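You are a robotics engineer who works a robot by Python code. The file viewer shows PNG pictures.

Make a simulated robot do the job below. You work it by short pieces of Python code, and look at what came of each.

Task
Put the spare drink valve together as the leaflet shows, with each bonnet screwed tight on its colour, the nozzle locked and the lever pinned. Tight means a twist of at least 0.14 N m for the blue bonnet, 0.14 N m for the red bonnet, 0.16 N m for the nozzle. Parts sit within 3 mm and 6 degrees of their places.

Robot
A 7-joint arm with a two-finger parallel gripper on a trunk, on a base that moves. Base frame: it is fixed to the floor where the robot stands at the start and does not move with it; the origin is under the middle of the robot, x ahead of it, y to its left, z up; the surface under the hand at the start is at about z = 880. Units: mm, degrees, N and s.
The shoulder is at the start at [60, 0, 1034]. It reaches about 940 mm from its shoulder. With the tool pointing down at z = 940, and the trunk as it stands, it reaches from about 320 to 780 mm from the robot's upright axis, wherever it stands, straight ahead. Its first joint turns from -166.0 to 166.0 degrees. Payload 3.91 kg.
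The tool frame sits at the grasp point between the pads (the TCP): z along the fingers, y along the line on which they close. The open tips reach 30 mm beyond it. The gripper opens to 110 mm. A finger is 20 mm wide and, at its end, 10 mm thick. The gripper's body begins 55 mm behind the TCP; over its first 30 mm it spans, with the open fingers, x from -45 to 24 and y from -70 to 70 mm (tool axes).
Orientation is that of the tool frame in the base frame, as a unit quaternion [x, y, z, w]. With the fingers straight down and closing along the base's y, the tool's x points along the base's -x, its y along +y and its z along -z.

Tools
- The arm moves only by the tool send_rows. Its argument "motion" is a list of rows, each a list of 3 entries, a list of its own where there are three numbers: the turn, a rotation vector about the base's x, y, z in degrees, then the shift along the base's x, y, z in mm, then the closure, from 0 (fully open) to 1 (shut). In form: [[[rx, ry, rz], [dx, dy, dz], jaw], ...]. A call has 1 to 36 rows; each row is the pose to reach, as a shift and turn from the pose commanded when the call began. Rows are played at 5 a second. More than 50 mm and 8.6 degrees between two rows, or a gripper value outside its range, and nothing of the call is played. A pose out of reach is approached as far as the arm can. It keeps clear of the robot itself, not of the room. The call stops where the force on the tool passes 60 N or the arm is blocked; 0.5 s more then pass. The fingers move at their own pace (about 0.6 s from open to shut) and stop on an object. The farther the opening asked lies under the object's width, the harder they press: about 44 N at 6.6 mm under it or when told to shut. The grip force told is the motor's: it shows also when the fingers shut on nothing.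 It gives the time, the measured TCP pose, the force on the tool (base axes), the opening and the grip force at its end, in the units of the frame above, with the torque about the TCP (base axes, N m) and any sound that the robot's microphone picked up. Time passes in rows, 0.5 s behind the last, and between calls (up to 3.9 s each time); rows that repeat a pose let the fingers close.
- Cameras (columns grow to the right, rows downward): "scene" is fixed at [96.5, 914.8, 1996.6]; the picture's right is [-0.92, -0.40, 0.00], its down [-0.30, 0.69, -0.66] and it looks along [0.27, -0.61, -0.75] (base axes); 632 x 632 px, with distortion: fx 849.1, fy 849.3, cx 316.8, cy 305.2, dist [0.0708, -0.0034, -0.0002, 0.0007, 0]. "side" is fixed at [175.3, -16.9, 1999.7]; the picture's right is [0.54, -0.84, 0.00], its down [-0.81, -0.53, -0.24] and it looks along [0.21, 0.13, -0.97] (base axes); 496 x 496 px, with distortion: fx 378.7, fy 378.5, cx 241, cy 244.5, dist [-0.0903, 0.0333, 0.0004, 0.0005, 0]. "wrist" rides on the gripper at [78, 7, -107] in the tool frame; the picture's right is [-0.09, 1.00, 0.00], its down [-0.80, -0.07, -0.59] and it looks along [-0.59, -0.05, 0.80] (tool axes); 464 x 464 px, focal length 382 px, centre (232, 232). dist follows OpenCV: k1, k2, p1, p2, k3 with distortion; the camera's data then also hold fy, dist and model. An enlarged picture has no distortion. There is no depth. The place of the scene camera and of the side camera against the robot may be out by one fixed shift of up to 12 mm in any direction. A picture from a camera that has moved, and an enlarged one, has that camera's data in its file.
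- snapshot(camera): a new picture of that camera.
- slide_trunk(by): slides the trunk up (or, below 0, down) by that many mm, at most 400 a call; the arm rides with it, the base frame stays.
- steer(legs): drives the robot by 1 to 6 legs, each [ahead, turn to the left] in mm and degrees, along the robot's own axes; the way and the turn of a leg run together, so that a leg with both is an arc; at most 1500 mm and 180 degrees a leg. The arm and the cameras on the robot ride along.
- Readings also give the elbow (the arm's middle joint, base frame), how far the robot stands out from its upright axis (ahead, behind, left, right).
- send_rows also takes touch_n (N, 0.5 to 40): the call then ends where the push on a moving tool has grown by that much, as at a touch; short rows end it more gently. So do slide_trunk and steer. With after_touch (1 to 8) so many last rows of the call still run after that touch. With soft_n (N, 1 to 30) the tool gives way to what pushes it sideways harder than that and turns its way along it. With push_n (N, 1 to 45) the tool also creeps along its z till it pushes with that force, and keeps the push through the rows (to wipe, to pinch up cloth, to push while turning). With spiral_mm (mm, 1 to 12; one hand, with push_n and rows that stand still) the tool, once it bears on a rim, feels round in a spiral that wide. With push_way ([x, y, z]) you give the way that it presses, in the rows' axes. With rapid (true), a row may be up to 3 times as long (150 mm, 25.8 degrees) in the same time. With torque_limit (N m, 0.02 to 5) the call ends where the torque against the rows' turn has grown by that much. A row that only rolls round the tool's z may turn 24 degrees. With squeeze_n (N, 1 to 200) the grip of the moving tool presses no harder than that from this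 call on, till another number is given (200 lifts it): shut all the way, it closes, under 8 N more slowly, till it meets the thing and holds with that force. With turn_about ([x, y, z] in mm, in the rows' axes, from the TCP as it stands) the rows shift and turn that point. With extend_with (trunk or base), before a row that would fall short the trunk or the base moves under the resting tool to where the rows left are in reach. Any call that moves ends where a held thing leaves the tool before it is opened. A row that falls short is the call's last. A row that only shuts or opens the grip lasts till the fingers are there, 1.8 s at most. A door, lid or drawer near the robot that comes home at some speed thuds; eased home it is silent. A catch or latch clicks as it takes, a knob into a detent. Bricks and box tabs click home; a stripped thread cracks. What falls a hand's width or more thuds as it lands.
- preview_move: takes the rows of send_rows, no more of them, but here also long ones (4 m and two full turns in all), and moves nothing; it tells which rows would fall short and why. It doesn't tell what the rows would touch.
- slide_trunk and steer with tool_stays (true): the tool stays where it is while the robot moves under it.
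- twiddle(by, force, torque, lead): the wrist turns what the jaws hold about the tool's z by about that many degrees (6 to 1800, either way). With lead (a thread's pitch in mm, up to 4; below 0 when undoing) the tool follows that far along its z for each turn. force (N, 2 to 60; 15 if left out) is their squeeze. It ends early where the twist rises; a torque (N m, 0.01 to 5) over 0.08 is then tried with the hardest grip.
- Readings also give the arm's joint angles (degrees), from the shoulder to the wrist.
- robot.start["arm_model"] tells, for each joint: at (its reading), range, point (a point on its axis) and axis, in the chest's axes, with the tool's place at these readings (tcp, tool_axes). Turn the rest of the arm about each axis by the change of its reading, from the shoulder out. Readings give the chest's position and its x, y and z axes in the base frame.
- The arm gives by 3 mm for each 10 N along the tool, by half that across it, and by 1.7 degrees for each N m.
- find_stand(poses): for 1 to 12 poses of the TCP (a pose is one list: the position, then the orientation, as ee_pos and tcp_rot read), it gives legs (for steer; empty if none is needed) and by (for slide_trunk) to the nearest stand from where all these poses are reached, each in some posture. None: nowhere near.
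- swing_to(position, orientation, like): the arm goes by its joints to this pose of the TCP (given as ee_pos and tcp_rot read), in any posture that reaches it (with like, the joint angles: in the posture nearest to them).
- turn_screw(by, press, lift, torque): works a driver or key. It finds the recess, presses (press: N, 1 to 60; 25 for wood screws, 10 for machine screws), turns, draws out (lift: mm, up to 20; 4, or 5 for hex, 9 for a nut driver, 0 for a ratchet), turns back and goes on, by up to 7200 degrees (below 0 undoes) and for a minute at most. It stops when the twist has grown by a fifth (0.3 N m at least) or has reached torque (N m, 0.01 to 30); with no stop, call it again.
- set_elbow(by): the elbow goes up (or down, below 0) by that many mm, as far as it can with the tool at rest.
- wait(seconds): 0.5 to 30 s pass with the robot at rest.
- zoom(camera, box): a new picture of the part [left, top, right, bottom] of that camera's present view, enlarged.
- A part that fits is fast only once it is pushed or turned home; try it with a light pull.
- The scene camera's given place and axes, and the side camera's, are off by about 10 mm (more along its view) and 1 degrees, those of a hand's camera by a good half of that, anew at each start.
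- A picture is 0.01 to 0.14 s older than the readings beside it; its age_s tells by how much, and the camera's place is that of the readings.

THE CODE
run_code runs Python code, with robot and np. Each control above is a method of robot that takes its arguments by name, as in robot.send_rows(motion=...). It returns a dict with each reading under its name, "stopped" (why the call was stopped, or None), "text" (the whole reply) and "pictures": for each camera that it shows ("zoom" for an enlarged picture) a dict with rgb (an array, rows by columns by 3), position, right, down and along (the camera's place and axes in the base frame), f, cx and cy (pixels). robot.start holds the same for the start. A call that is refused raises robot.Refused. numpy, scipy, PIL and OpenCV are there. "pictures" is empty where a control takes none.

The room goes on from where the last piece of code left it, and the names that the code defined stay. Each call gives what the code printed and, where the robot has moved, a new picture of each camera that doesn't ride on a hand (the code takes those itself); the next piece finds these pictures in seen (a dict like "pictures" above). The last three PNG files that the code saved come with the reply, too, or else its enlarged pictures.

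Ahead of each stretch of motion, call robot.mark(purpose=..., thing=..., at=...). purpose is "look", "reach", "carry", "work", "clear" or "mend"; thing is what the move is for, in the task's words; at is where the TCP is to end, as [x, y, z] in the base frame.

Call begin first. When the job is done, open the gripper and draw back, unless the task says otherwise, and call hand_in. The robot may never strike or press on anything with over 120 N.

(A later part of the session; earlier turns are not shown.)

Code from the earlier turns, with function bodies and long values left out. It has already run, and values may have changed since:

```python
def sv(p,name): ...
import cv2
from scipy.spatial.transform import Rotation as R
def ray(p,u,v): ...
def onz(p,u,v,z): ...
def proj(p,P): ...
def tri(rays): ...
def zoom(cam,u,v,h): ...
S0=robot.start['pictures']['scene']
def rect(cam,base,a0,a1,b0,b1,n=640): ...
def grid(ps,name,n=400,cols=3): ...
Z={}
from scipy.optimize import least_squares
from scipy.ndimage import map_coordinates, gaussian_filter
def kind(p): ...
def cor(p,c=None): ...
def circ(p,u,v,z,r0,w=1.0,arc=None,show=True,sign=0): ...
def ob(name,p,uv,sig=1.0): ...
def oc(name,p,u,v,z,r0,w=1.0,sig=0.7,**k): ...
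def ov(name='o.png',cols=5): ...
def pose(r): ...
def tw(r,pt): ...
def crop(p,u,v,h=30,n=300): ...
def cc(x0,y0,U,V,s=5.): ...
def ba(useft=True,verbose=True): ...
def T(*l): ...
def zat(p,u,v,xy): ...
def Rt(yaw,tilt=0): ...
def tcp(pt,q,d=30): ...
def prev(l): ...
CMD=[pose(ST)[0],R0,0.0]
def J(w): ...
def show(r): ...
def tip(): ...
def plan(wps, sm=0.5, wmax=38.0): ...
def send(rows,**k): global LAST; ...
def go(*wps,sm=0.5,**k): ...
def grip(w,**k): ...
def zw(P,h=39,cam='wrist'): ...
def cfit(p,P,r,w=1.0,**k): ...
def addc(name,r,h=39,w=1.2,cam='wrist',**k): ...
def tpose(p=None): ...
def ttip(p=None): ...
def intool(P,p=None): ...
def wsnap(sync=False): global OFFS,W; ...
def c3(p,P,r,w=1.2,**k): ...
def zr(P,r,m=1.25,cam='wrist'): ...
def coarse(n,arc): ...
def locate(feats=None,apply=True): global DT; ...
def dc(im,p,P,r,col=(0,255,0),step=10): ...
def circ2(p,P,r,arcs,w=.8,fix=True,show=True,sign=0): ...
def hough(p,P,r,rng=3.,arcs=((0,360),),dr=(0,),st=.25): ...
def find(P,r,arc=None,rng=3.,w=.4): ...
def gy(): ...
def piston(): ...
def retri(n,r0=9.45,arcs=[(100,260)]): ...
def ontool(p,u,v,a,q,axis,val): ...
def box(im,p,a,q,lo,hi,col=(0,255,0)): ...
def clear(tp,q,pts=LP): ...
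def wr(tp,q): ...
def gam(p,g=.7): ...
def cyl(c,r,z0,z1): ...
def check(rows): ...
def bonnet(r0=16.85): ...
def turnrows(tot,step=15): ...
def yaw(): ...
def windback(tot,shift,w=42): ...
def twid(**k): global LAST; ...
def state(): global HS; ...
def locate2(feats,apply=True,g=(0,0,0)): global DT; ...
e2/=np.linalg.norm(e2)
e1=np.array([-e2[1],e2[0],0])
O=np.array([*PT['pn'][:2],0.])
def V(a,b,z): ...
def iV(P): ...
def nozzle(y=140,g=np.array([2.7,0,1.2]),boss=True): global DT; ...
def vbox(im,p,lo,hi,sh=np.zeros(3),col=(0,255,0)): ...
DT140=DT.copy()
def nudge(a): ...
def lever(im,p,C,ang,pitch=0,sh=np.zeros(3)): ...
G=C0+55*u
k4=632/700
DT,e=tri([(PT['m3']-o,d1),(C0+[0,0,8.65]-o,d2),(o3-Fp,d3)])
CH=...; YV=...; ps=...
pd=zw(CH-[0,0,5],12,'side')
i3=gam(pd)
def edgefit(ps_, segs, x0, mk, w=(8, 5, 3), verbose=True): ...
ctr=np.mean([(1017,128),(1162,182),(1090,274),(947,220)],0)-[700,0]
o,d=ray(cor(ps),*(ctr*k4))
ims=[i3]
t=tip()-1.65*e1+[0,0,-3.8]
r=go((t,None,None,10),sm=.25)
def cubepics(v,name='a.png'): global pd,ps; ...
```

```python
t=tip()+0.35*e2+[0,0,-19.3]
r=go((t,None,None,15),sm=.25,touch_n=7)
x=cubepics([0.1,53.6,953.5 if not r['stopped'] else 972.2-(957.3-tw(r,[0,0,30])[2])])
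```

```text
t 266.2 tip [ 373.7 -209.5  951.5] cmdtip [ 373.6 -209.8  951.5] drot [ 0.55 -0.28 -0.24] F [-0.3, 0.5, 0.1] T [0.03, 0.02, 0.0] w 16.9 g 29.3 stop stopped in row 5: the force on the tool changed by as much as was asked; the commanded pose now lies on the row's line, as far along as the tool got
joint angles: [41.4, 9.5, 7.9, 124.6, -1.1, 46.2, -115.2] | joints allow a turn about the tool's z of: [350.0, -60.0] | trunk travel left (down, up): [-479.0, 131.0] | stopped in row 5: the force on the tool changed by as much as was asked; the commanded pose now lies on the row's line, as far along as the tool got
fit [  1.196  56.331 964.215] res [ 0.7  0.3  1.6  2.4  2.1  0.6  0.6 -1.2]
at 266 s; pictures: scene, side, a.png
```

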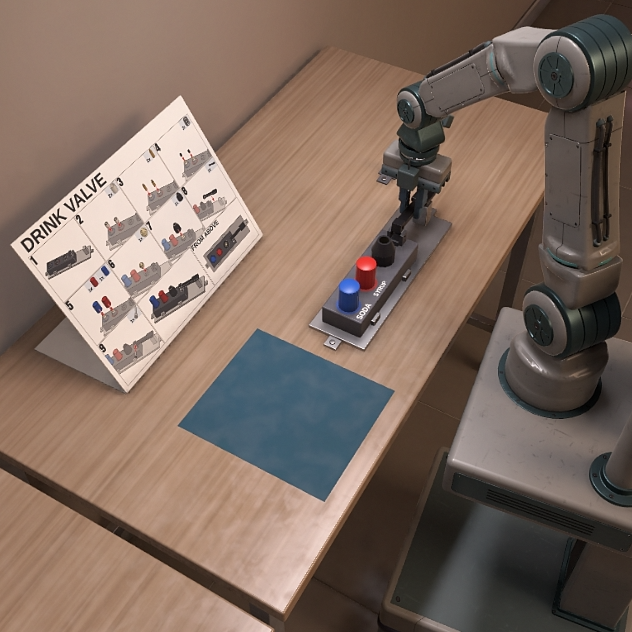

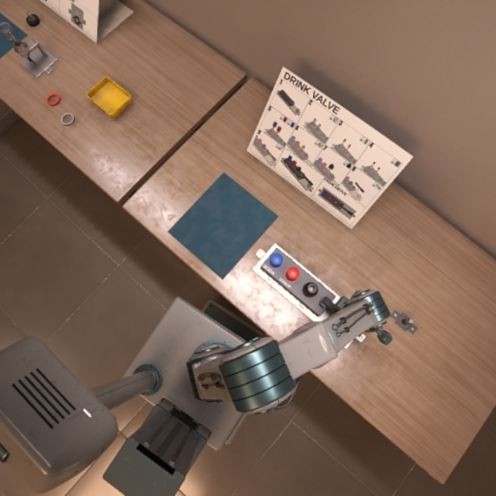

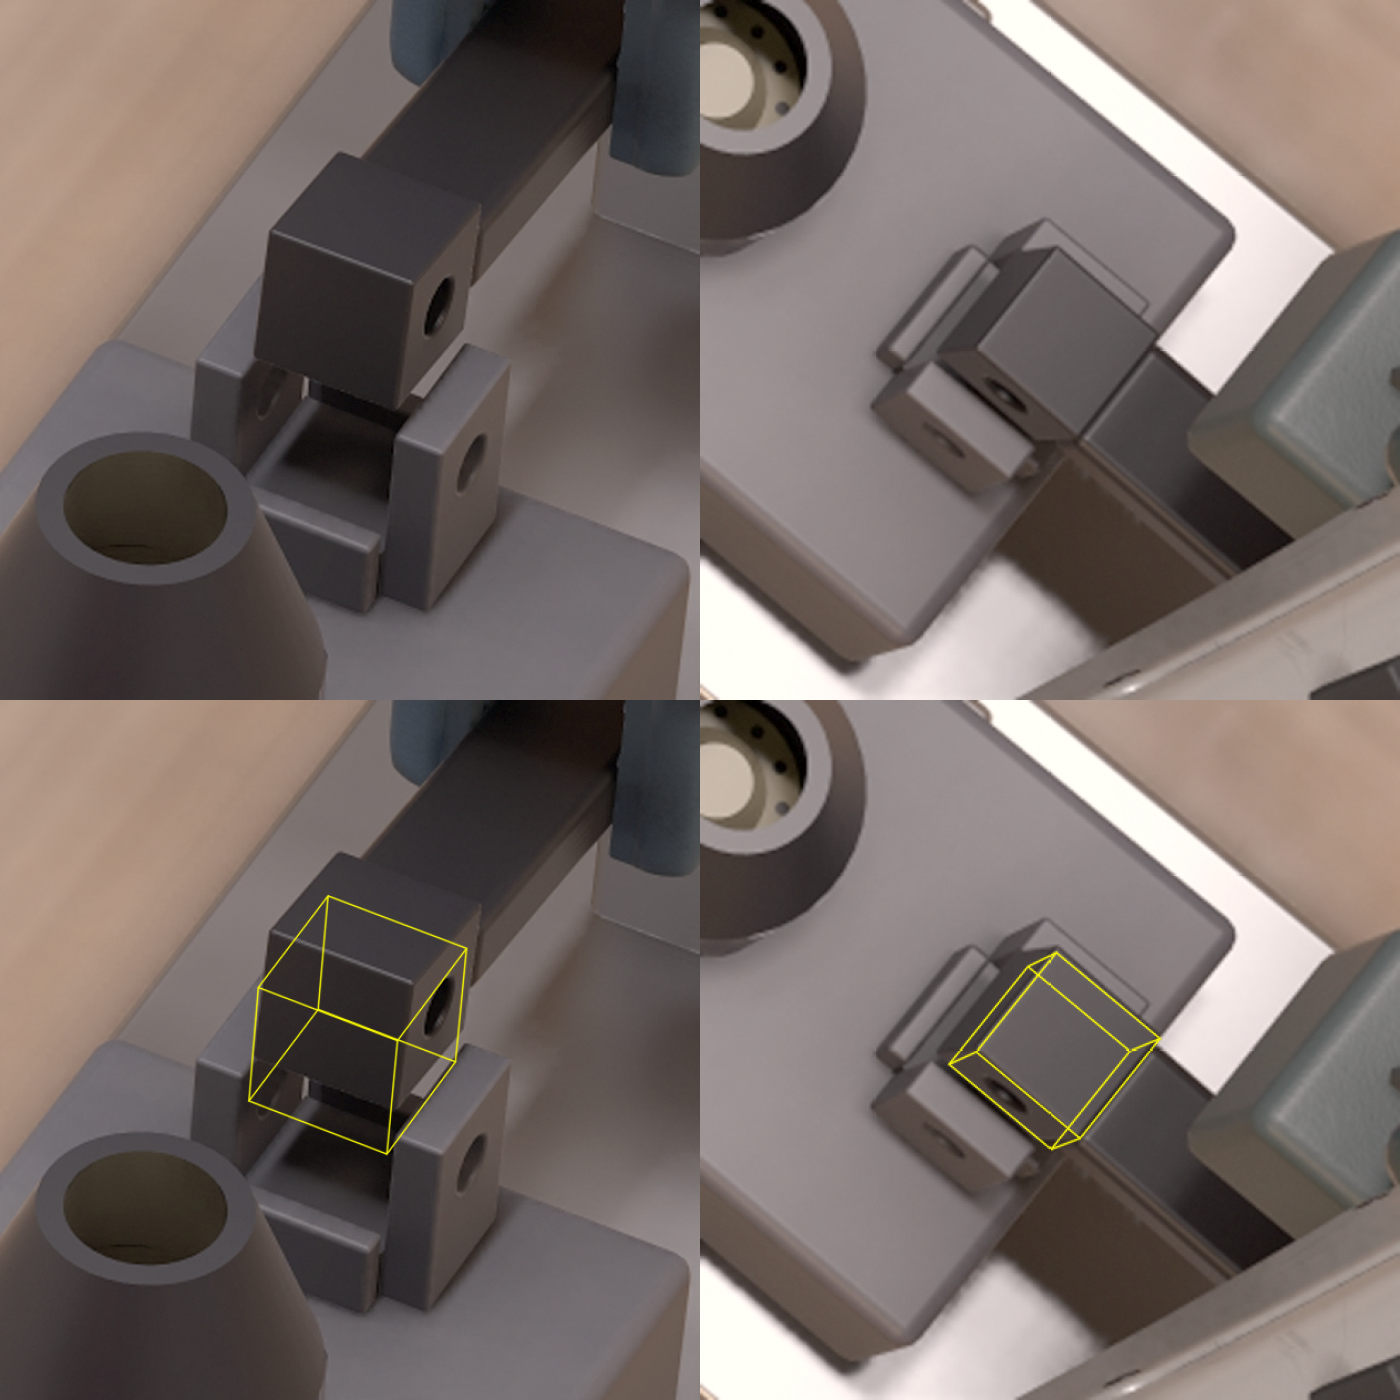

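```python
pc=Z['clv140']; k5=464/696
for nm,(u_,v_) in dict(far_in1=(192,343),far_in2=(432,170),far_out1=(143,268),far_out2=(388,80),near_in1=(338,574),near_in2=(570,410),near_out1=(376,637),near_out2=(610,483)).items():
    print(nm,iV(onz(cor(pc),u_*k5,v_*k5,953.3-DT140[2])+DT140))
for z in (935,936):
  for nm,(u_,v_) in dict(nb1=(283,490),nb2=(500,338)).items(): print(nm,iV(onz(cor(pc),u_*k5,v_*k5,z-DT140[2])+DT140))
k6=496/700
pts=dict(A=((340,151),(1156-700,332)),B=((481,205),(1080-700,436)),C=((412,283),(975-700,348)),D=((270,232),(1055-700,246)),Cb=((397,409),(940-700,357)))
for n,(s_,d_) in pts.items():
    X,e=T((ps,s_[0]*k4,s_[1]*k4),(pd,d_[0]*k6,d_[1]*k6)); print(n,iV(X),e)
wsnap(); pw=zw(V(0,60,960),45); p2=zw(V(0,53.6,955),11,'scene')
grid([gam(pw),gam(p2,.55)],'a.png',800,2); sv(W,'w.png')
```

```text
far_in1 [  9.56  45.13 953.3 ]
far_in2 [  9.31  62.09 953.3 ]
far_out1 [ 15.38  45.08 953.3 ]
far_out2 [ 15.44  62.37 953.3 ]
near_in1 [ -9.67  45.02 953.3 ]
near_in2 [ -9.28  62.36 953.3 ]
near_out1 [-15.27  44.89 953.3 ]
near_out2 [-15.33  62.34 953.3 ]
nb1 [ -9.91  44.71 935.  ]
nb2 [ -9.92  62.56 935.  ]
nb1 [ -9.49  44.73 936.  ]
nb2 [ -9.5   62.47 936.  ]
A [  8.    62.95 973.38] [0.02, 0.02]
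B [ -9.    63.8  972.42] [0.08, 0.08]
C [ -9.26  46.19 974.95] [0.12, 0.12]
D [  8.07  45.99 974.71] [0.11, 0.11]
Cb [ -9.33  45.23 956.73] [0.16, 0.16]
cam tip [ 374.41 -209.31  951.78] minus cmd [0.81 0.49 0.28] drot [ 0.49 -0.08 -0.03]
at 266 s; pictures: a.png, w.png
```

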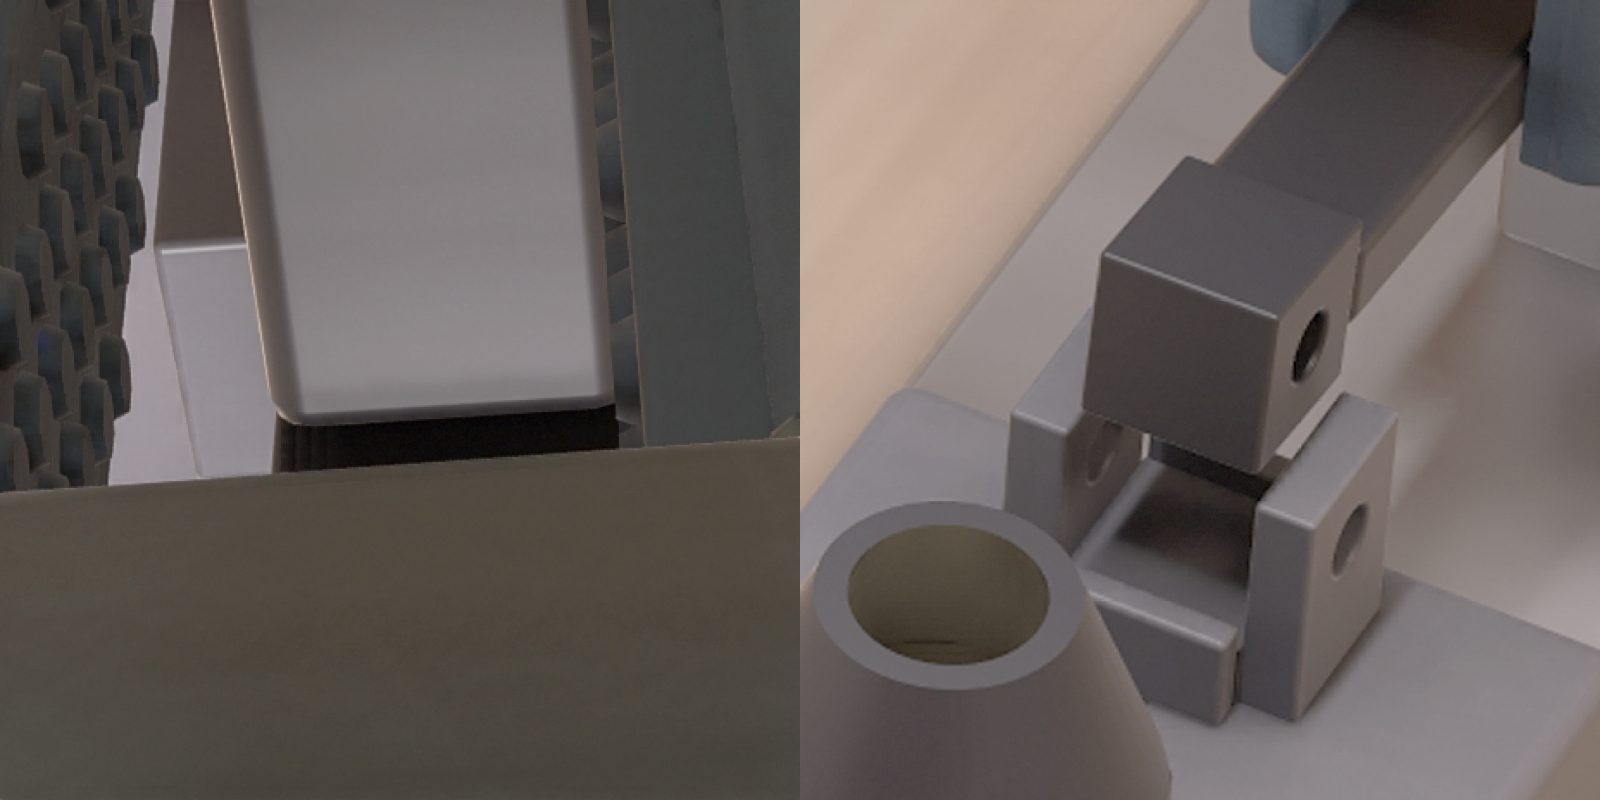

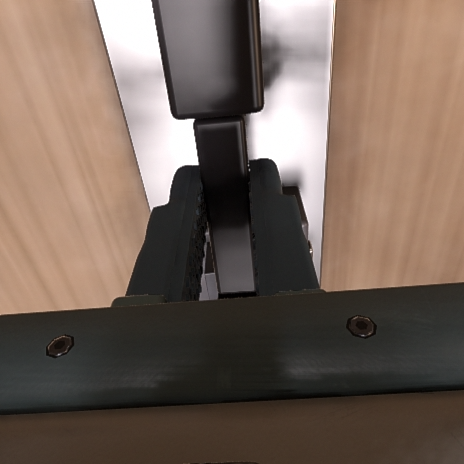

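```python
def mkL(x,P):
    c,s=np.cos(np.radians(x[3])),np.sin(np.radians(x[3])); b=P[:,1]*c+P[:,2]*s; z=-P[:,1]*s+P[:,2]*c
    return O+np.outer(P[:,0]+x[0],e1)+np.outer(b+x[1],e2)+np.outer(z+x[2],[0,0,1])
def cubefit(v,name='a.png',w=(8,5,3),low=True):
    global ps,pd
    ps=zw(V(0,60,958),22,'scene'); pd=zw(V(0,53.6,962),12,'side'); h=8.65
    top=[((-h,-h,h),(h,-h,h)),((h,-h,h),(h,h,h)),((h,h,h),(-h,h,h)),((-h,h,h),(-h,-h,h))]
    bar=[((8.2,12,4.35),(8.2,36,4.35)),((-8.2,12,-4.35),(-8.2,38,-4.35))]
    sg=[top[1],((h,-h,h),(h,-h,-3))]+bar+([((-h,-h,-h),(-h,h,-h)),((-h,-h,-h),(h,-h,-h))] if low else [top[0]])
    x=edgefit([ps,pd],[sg,top],v,mkL,w=w); ims=[]
    for p,s_ in ((ps,sg+top),(pd,top)):
        j=gam(p)
        for A,B in s_:
            uv=proj(cor(p),mkL(x,np.array([A,B])))-.5; cv2.line(j,tuple((uv[0]*16).round().astype(int)),tuple((uv[1]*16).round().astype(int)),(255,255,0),1,cv2.LINE_AA,4)
        ims.append(j)
    grid([gam(ps),gam(pd)]+ims,name,700,2); return x
x=cubefit([-.55,53.7,965.2,7.5])
```

```text
fit [ -0.297  54.199 964.356   6.057] res [ 1.8  0.   1.3 -1.  -1.5  0.2  0.6  0.7  2.4  0.5]
at 266 s; pictures: a.png
```

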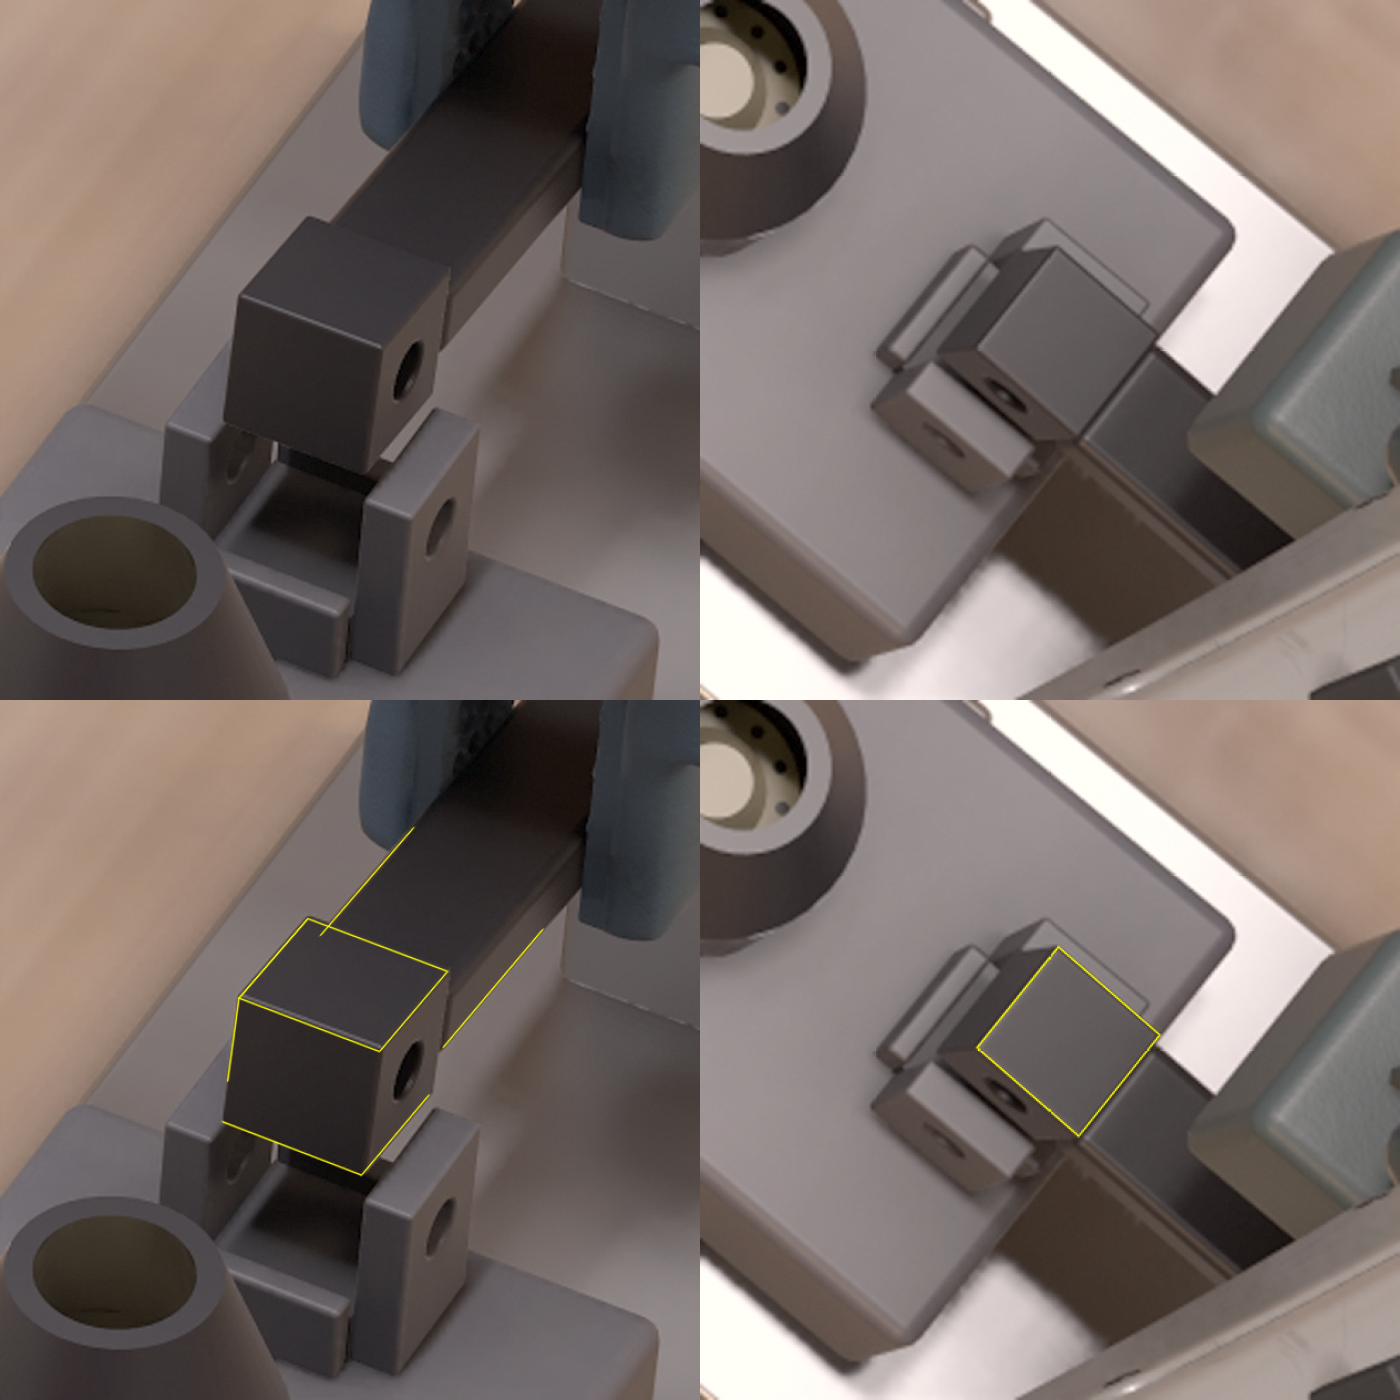

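```python
robot.mark(purpose='mend',thing='lever',at=list(V(0,104,968)))
rel=-54.7*e2+[0,0,11.5]; Rl=R.from_rotvec(np.radians(-6.8)*e1)
cen=tip()+rel+0.4*e1-0.5*e2+[0,0,-0.8]
r=go((cen-Rl.apply(rel),Rl*CMD[1],None,10),sm=.3,squeeze_n=200)
x=cubefit([0.1,53.7,963.6,0],w=(12,8,5,3))
```

```text
t 267.5 tip [ 372.9 -209.8  957.7] cmdtip [ 373.9 -210.3  957.3] drot [0.15 0.21 0.14] F [1.8, 0.3, -0.2] T [-0.02, 0.0, -0.05] w 16.9 g 28.9 stop None
joint angles: [37.1, 7.6, 7.7, 126.3, -10.4, 44.3, -104.9] | joints allow a turn about the tool's z of: [280.0, -70.0] | trunk travel left (down, up): [-479.0, 131.0]
fit [ -0.836  53.203 963.23   -1.359] res [ 1.9  0.2  1.7 -1.4 -1.4  0.2  0.   1.3  0.8  0.5]
at 267 s; pictures: scene, side, a.png
```

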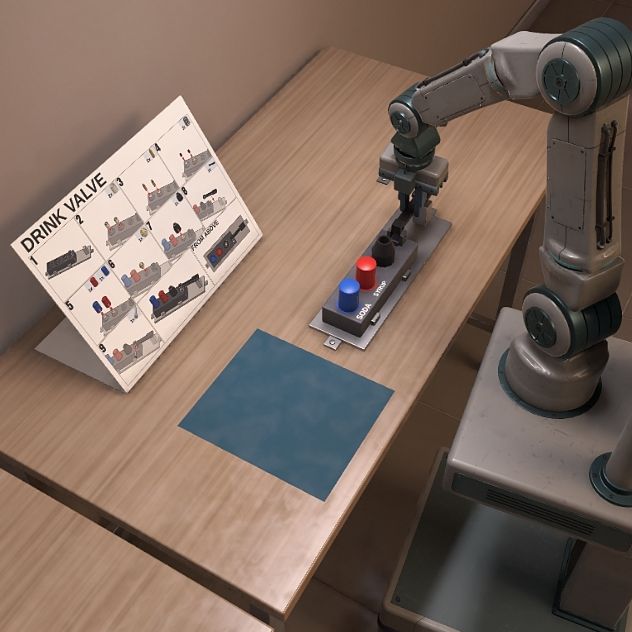

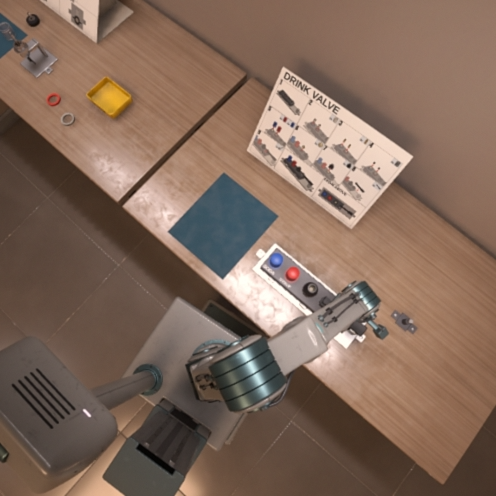

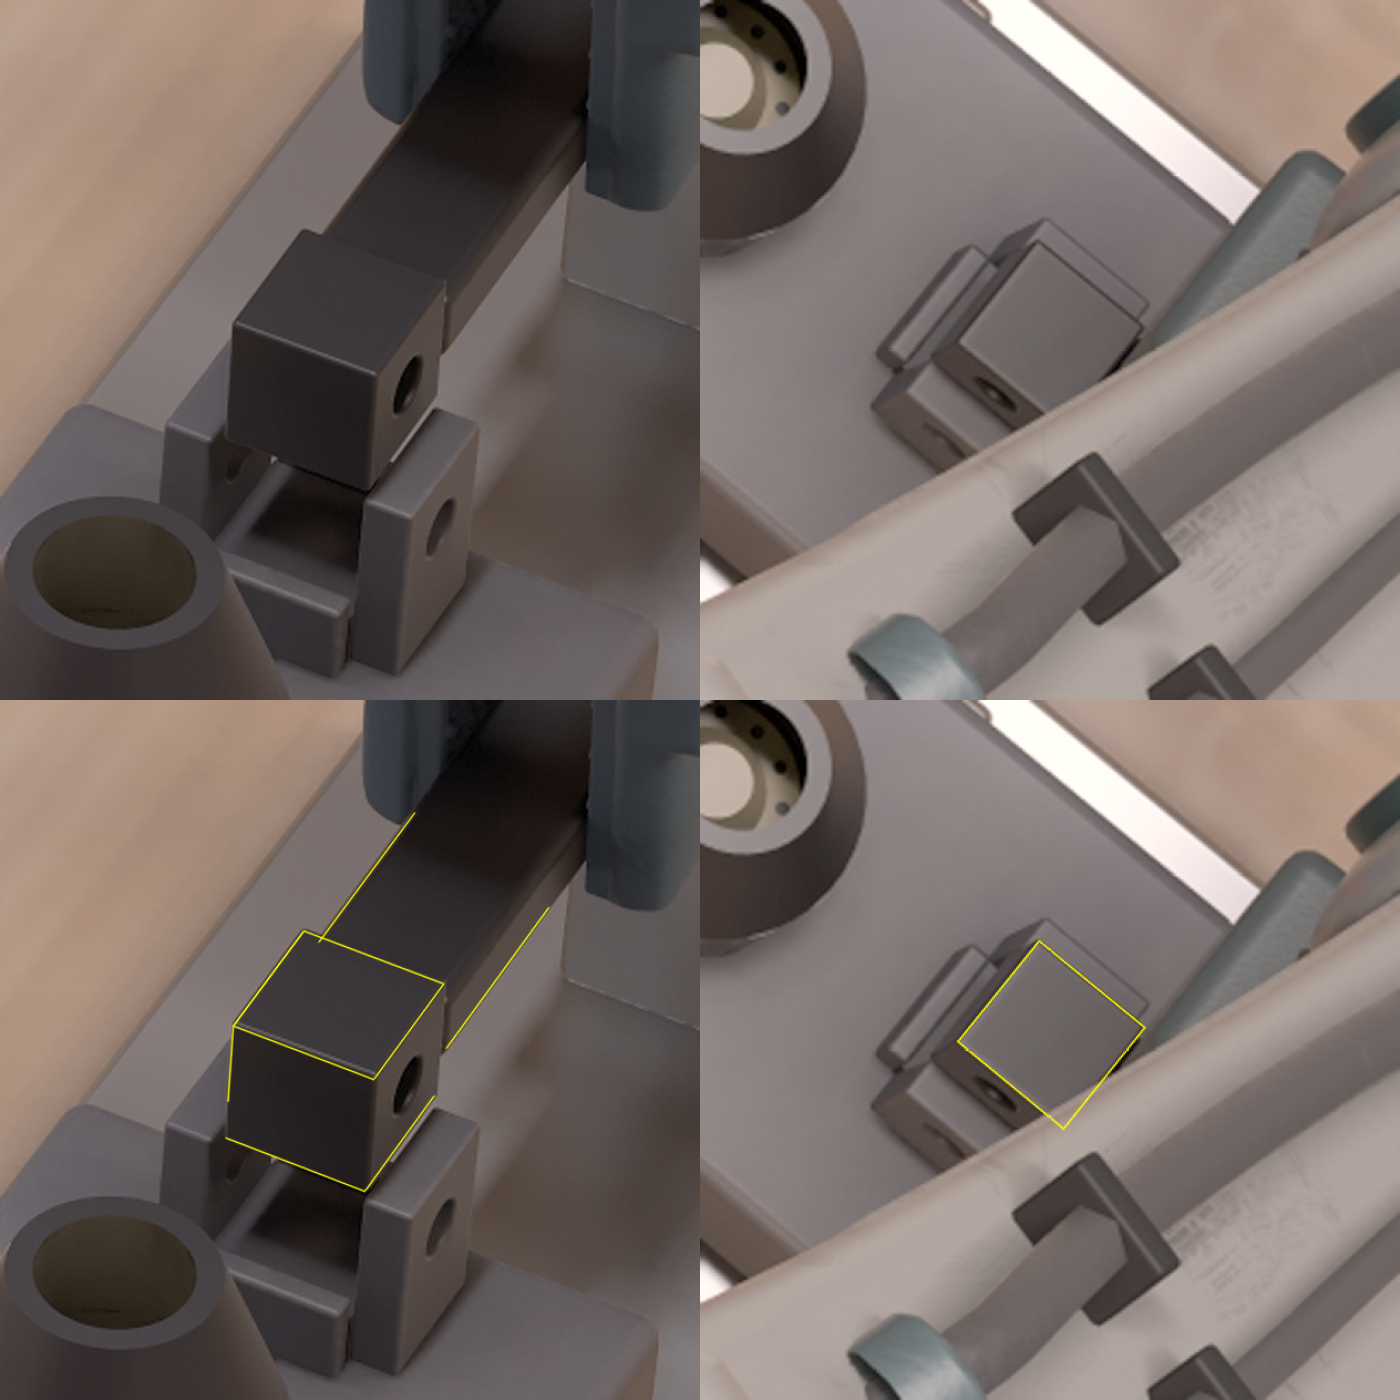

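```python
t=tip()+0.4*e2
r=go((t+[0,0,-1.7],None,None,4),(t+1.15*e1+[0,0,-2.2],None,None,2.5),(t+1.1*e1+[0,0,-3.4],None,None,4),sm=.2)
x=cubefit([0.1,53.6,960.2,-.7],w=(12,8,5,3),low=False)
```

```text
t 269.3 tip [ 375.  -210.2  953.6] cmdtip [ 375.  -210.9  953.9] drot [0.24 0.29 0.22] F [-1.1, -0.1, -0.4] T [0.01, 0.0, 0.01] w 16.9 g 29.6 stop None
joint angles: [37.0, 8.2, 7.7, 126.2, -10.6, 43.9, -104.6] | joints allow a turn about the tool's z of: [280.0, -70.0] | trunk travel left (down, up): [-479.0, 131.0]
fit [  0.795  53.064 960.101  -1.529] res [ 0.5  0.5  0.5 -2.2  0.4 -0.3  0.8 -0.8  0.8]
at 269 s; pictures: scene, side, a.png
```

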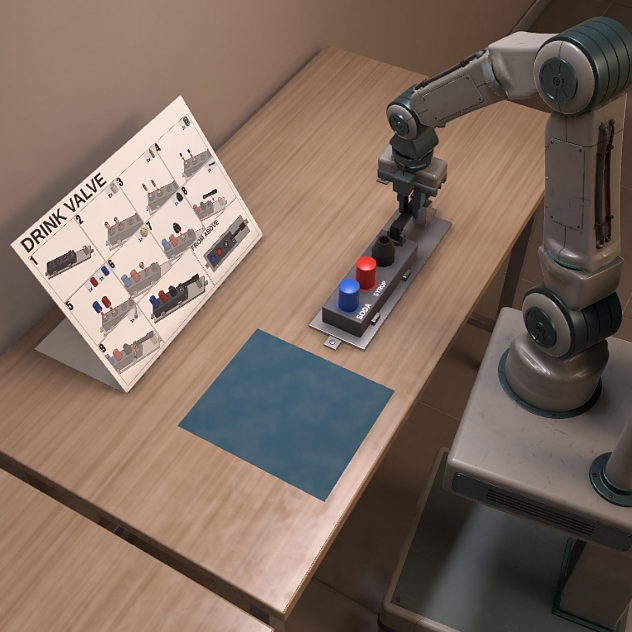

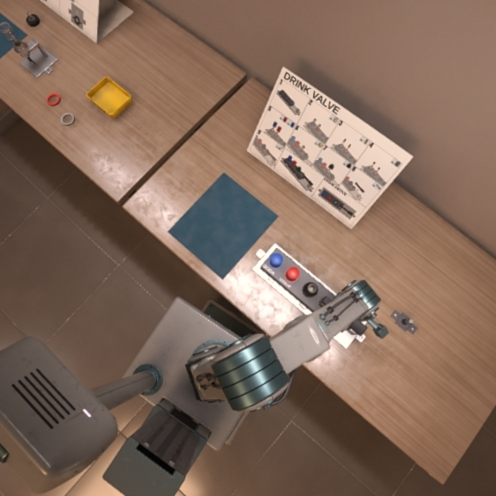

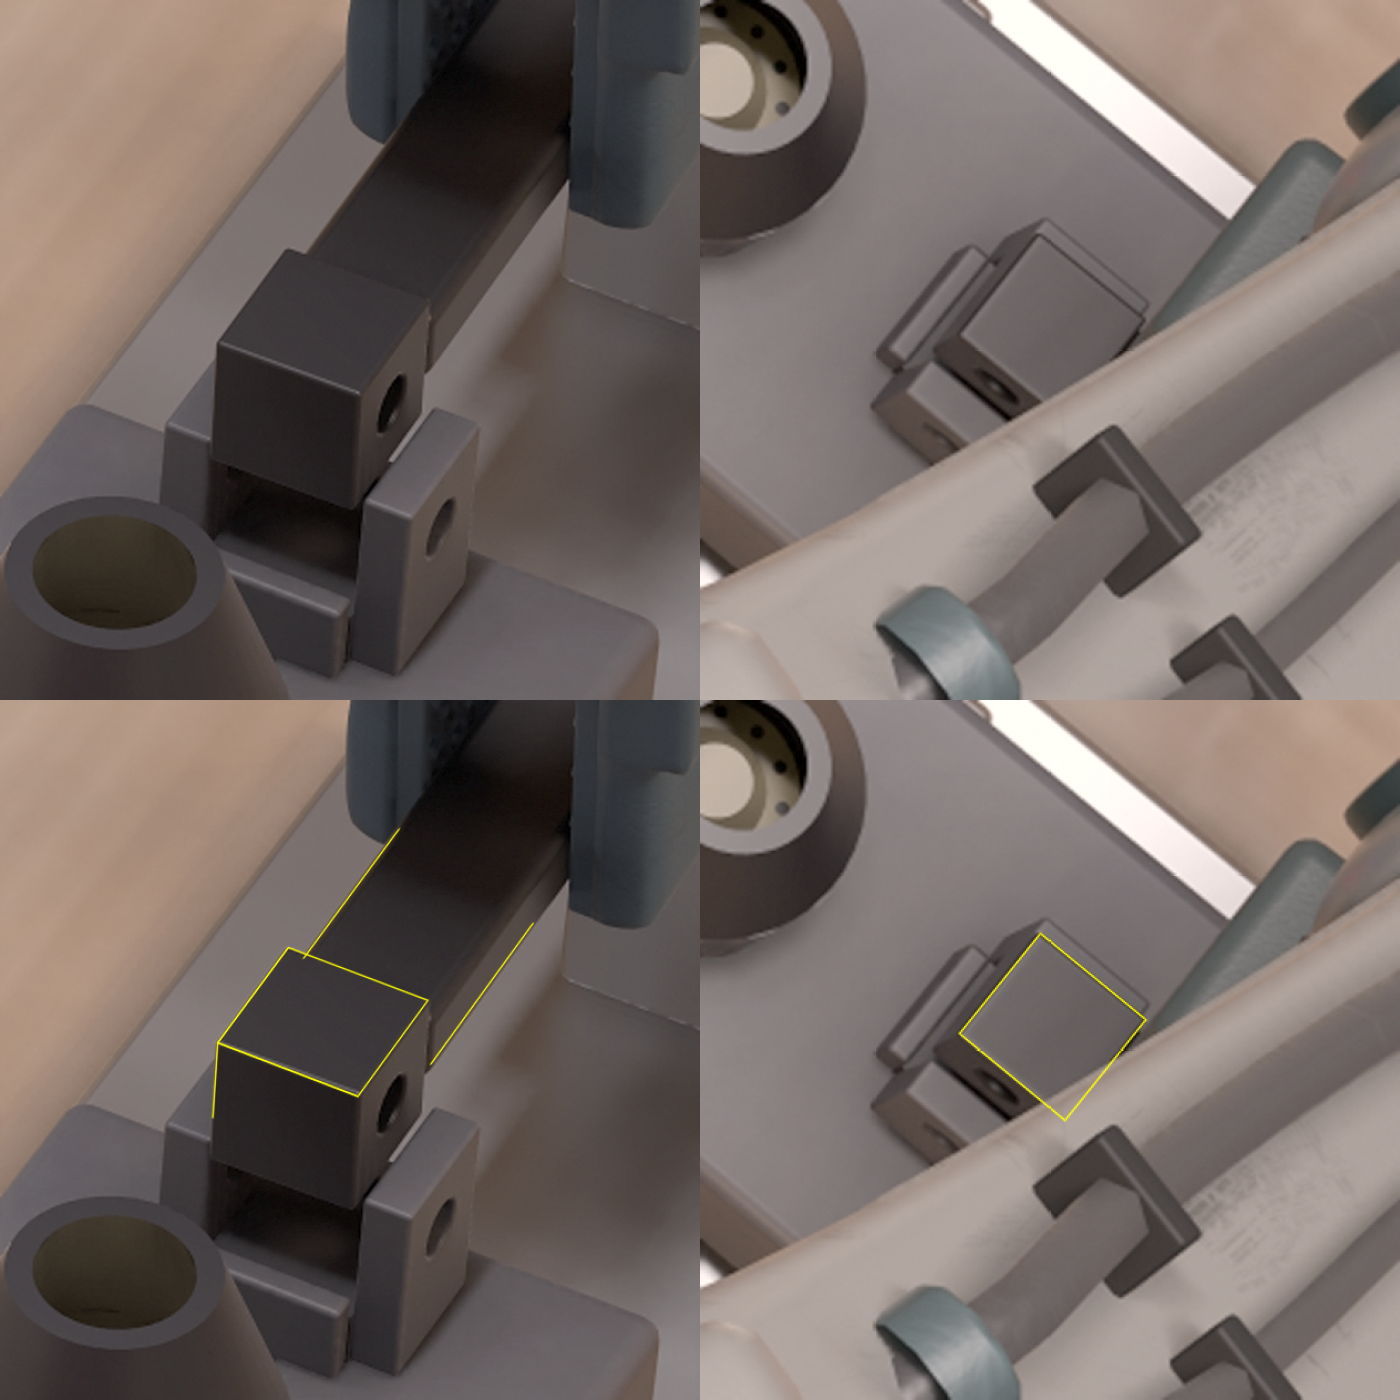

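```python
robot.mark(purpose='carry',thing='lever',at=list(V(0,106,968)))
r=go((tip()-0.4*e1+0.5*e2+[0,0,-11],None,None,14),sm=.25)
x=cubefit([0.3,53.6,949.1,-1.4],w=(8,5,3),low=False)
```

```text
t 270.8 tip [ 374.3 -210.2  941.7] cmdtip [ 374.5 -211.3  942.9] drot [0.23 0.12 0.23] F [-0.9, 0.2, -0.7] T [0.02, 0.0, 0.01] w 16.9 g 29.3 stop None
joint angles: [36.8, 9.3, 7.5, 127.1, -11.1, 42.0, -103.9] | joints allow a turn about the tool's z of: [350.0, -70.0] | trunk travel left (down, up): [-479.0, 131.0]
fit [  0.542  53.091 949.474  -1.384] res [ 0.6  0.6  0.4 -2.1  0.2 -0.2  1.  -0.8  1. ]
at 271 s; pictures: scene, side, a.png
```

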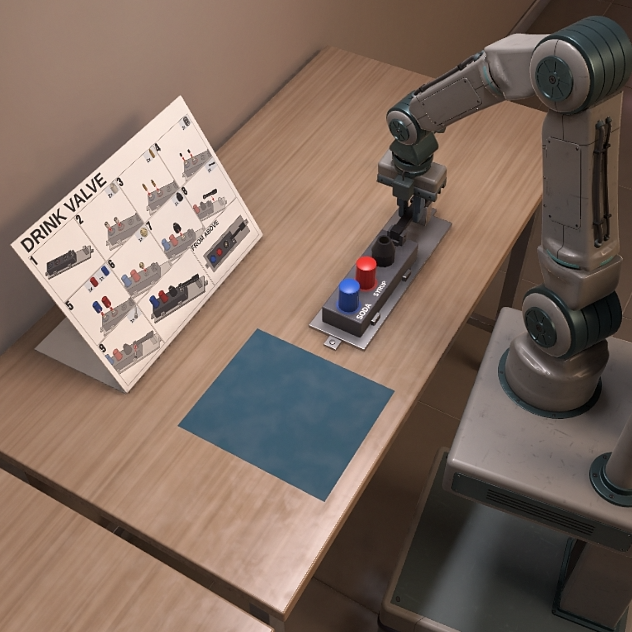

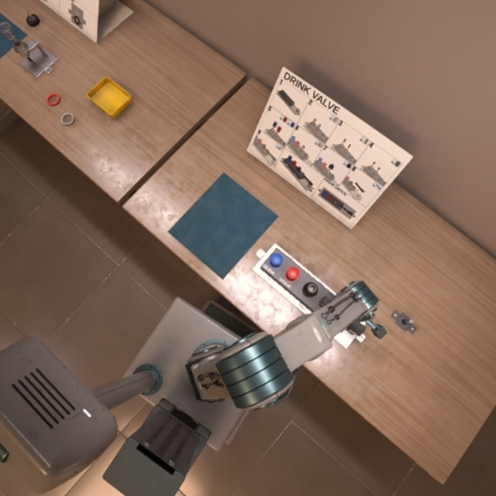

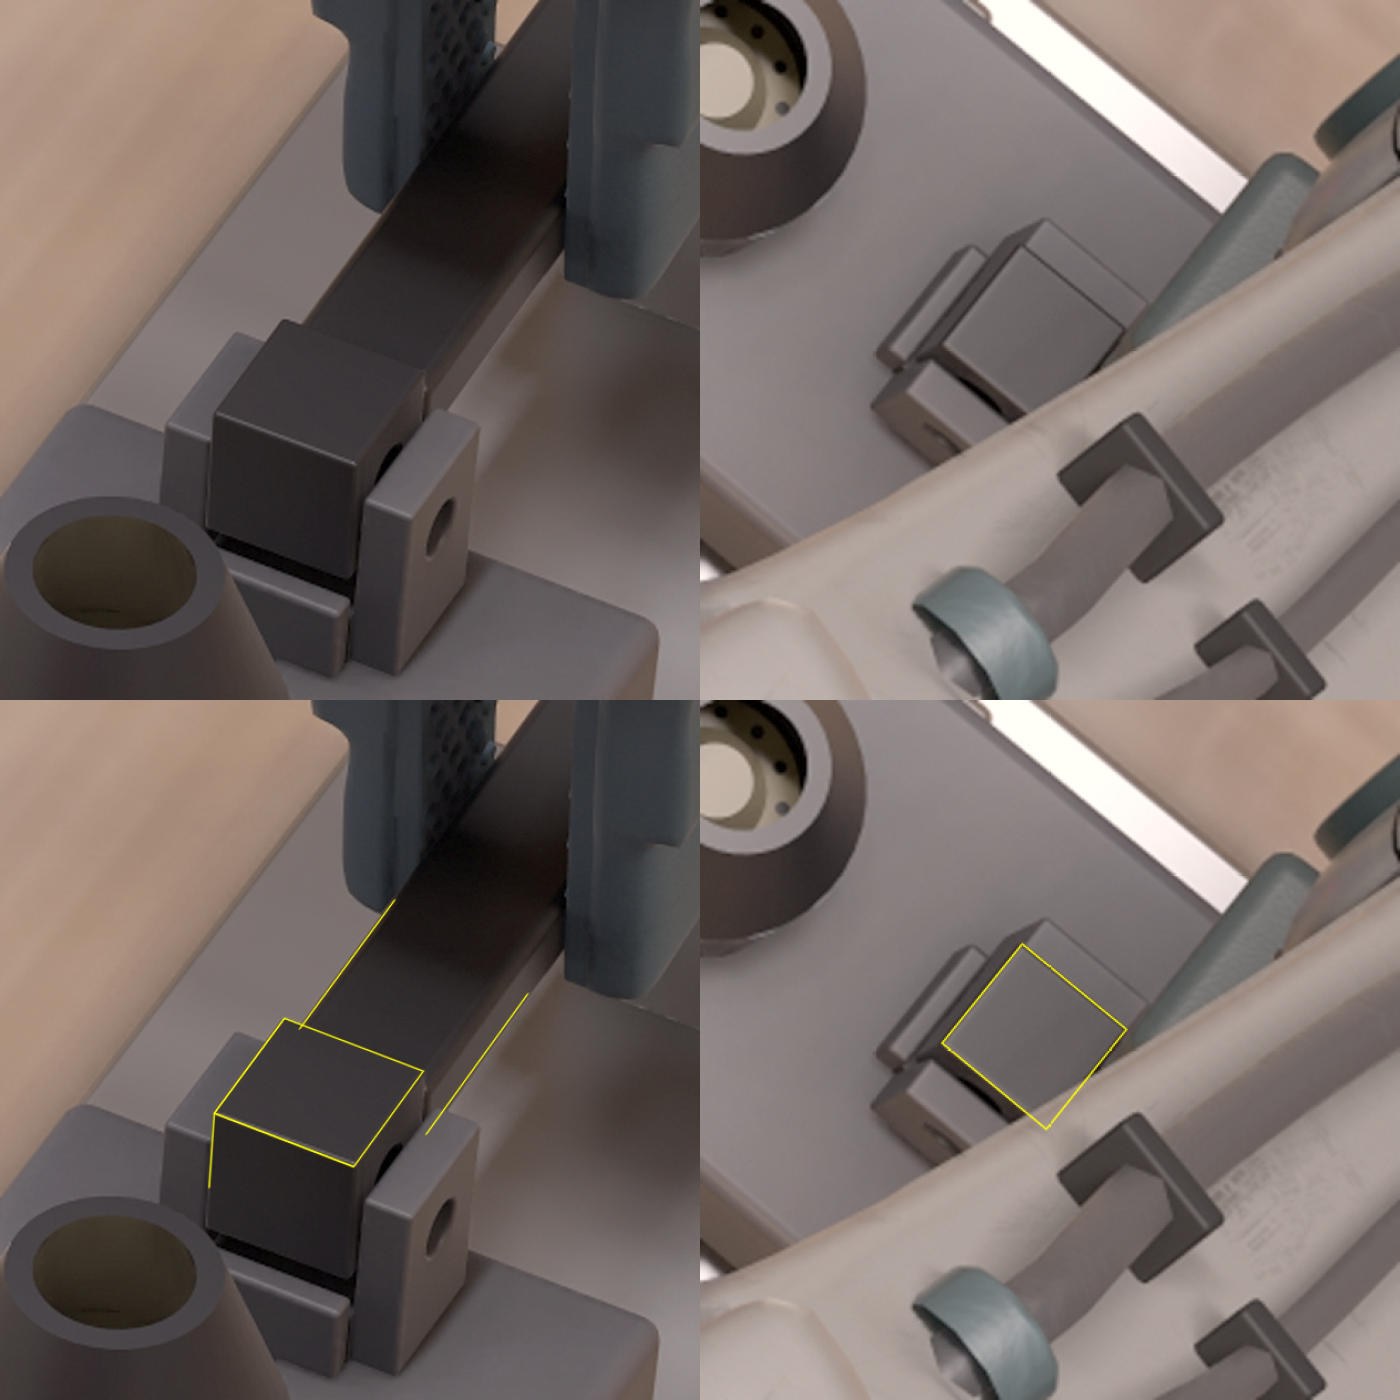

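```python
t=tip()
r=go((t+0.35*e2-0.2*e1+[0,0,-1.2],None,None,5),(t+0.6*e2-0.3*e1+[0,0,-5.3],None,None,7),sm=.2)
x=cubefit([0.2,53.6,944.6,-1.0],w=(6,4,3),low=False)
```

```text
t 272.1 tip [ 372.6 -210.6  937.2] cmdtip [ 374.1 -211.9  937.6] drot [0.23 0.12 0.23] F [0.9, 1.4, -0.2] T [0.08, -0.01, -0.05] w 16.9 g 29.0 stop None
joint angles: [36.9, 9.8, 7.4, 127.4, -11.3, 41.1, -103.9] | joints allow a turn about the tool's z of: [350.0, -70.0] | trunk travel left (down, up): [-479.0, 131.0]
fit [  0.247  53.87  944.433  -0.158] res [ 3.1  0.6  0.4 -2.   0.2  0.   2.3 -0.4  2.4]
at 272 s; pictures: scene, side, a.png
```

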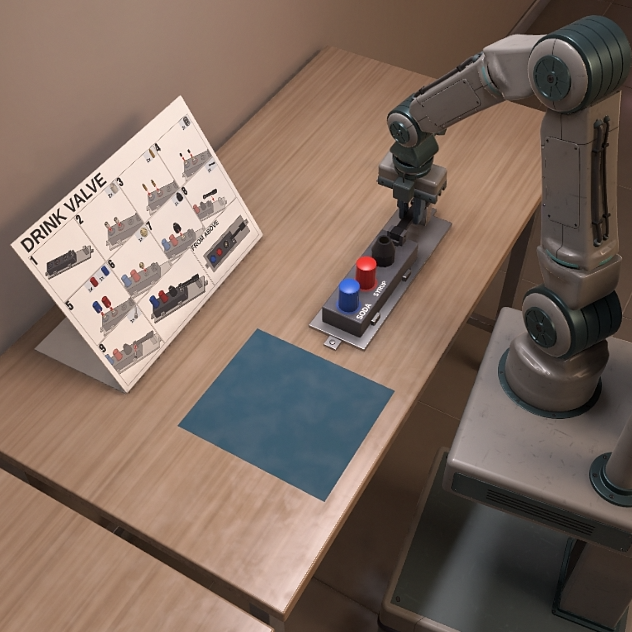

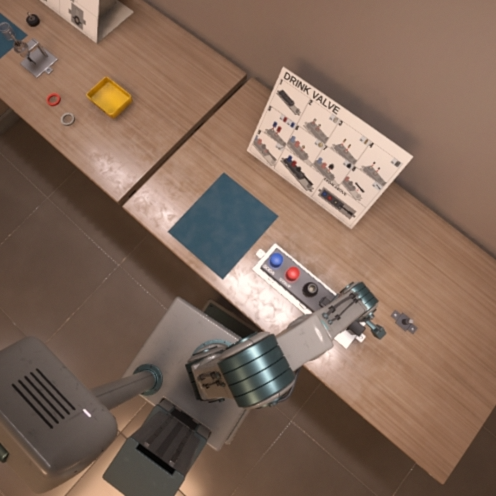

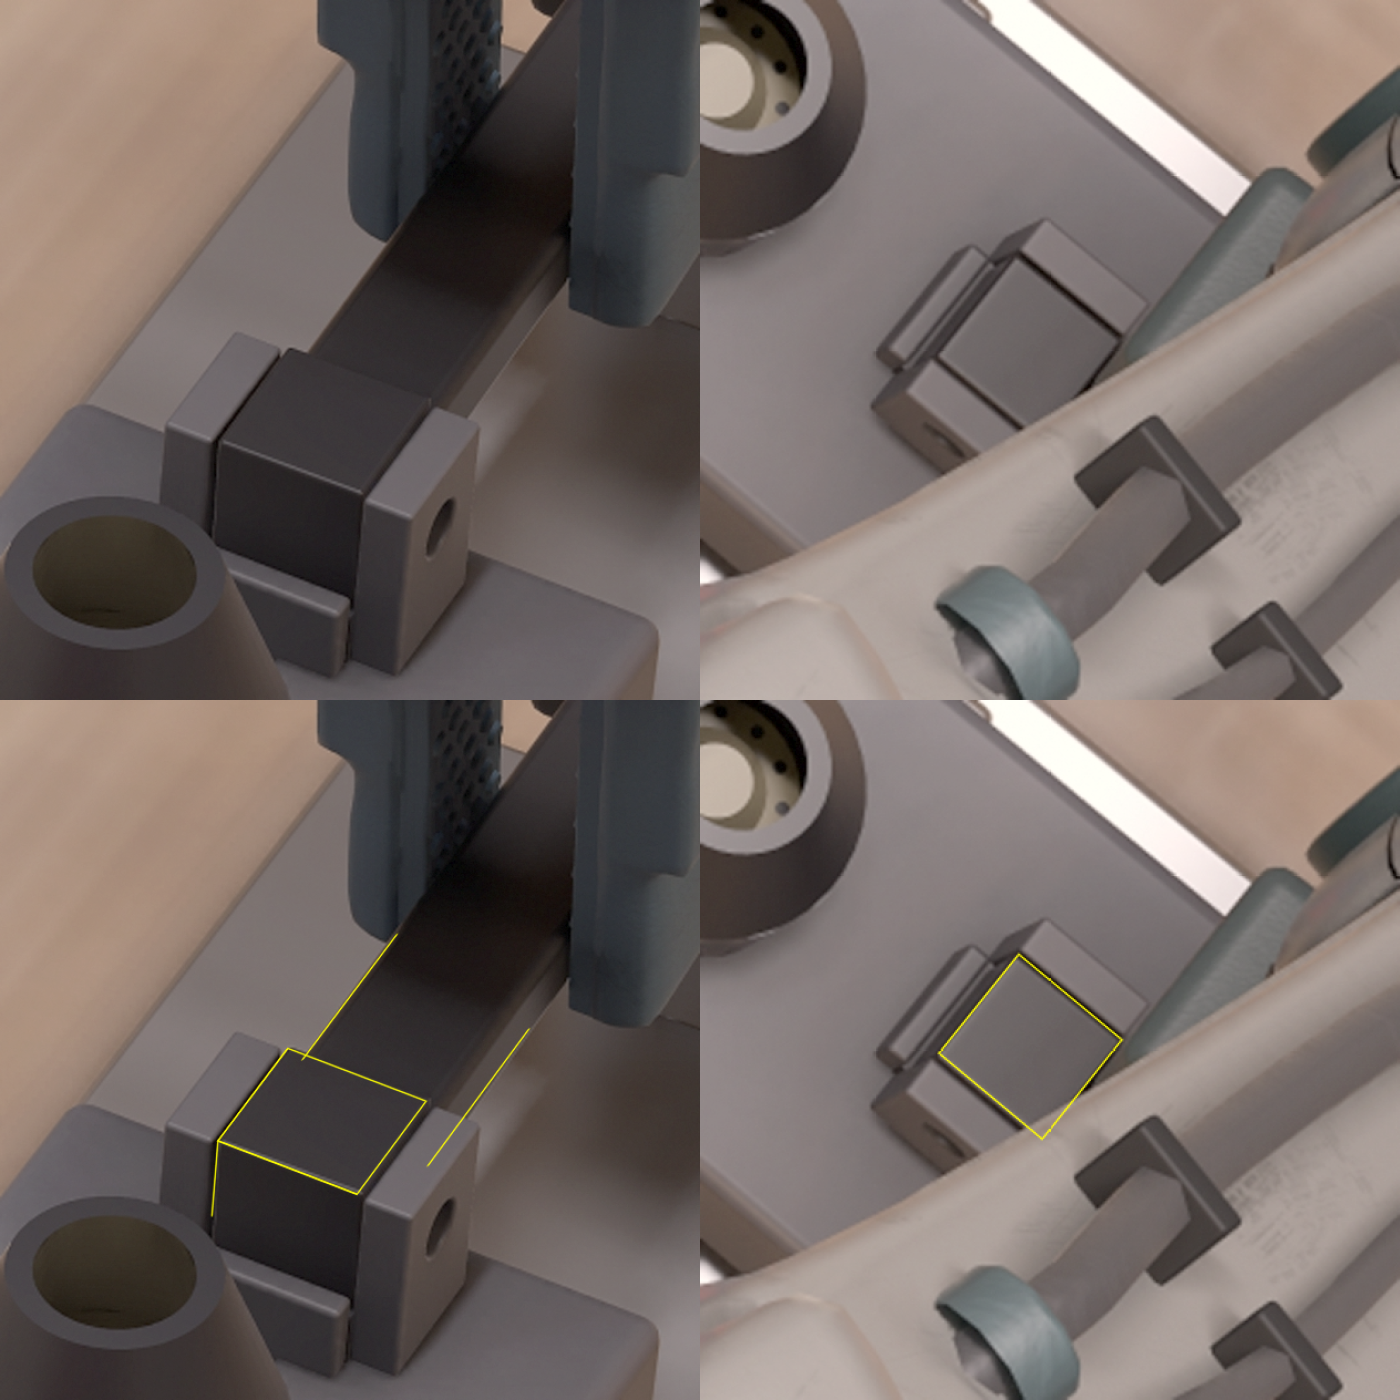

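```python
Pn=np.array([474.8,-387.3,930.1])
pd=zw(Pn-[0,0,15],14,'side'); i2=gam(pd); i1=gam(Z['i']); 
for im,p in ((i1,Z['i']),(i2,pd)):
    for rr,z in ((5.5,930.1),(6.25,929.3),(6.25,917),(8.6,912.5),(8.6,885)): dc(im,p,[Pn[0],Pn[1],z],rr,step=15)
Lr=rect('scene',S0,.66,.86,.76,.93,632); Lq=rect('scene',S0,.15,.29,.66,.78,632)
def pad(a): 
    n=max(a.shape[:2]); o=np.zeros((n,n,3),'u1'); o[:a.shape[0],:a.shape[1]]=a; return o
grid([crop(dict(rgb=i1),335,230,130,632),i2,pad(Lr),pad(Lq)],'a.png',632,2)
qP=Rt(60,-68); qI=Rt(YV,22); up=np.array([0,0,90.])
print(prev([(tcp(tip()+[0,0,70],CMD[1]),CMD[1]),(tcp(Pn+up+[0,0,20],qP),qP),(tcp(Pn+up,qP),qP),(tcp(Pn+up+[0,0,70],qP),qP),(tcp(V(-70,53.6,1010)+up,qI),qI),(tcp(V(-72,53.6,938)+up,qI),qI),(tcp(V(-25,53.6,938)+up,qI),qI)]))
```

```text
every row is in reach
at 272 s; pictures: scene, side, a.png
```

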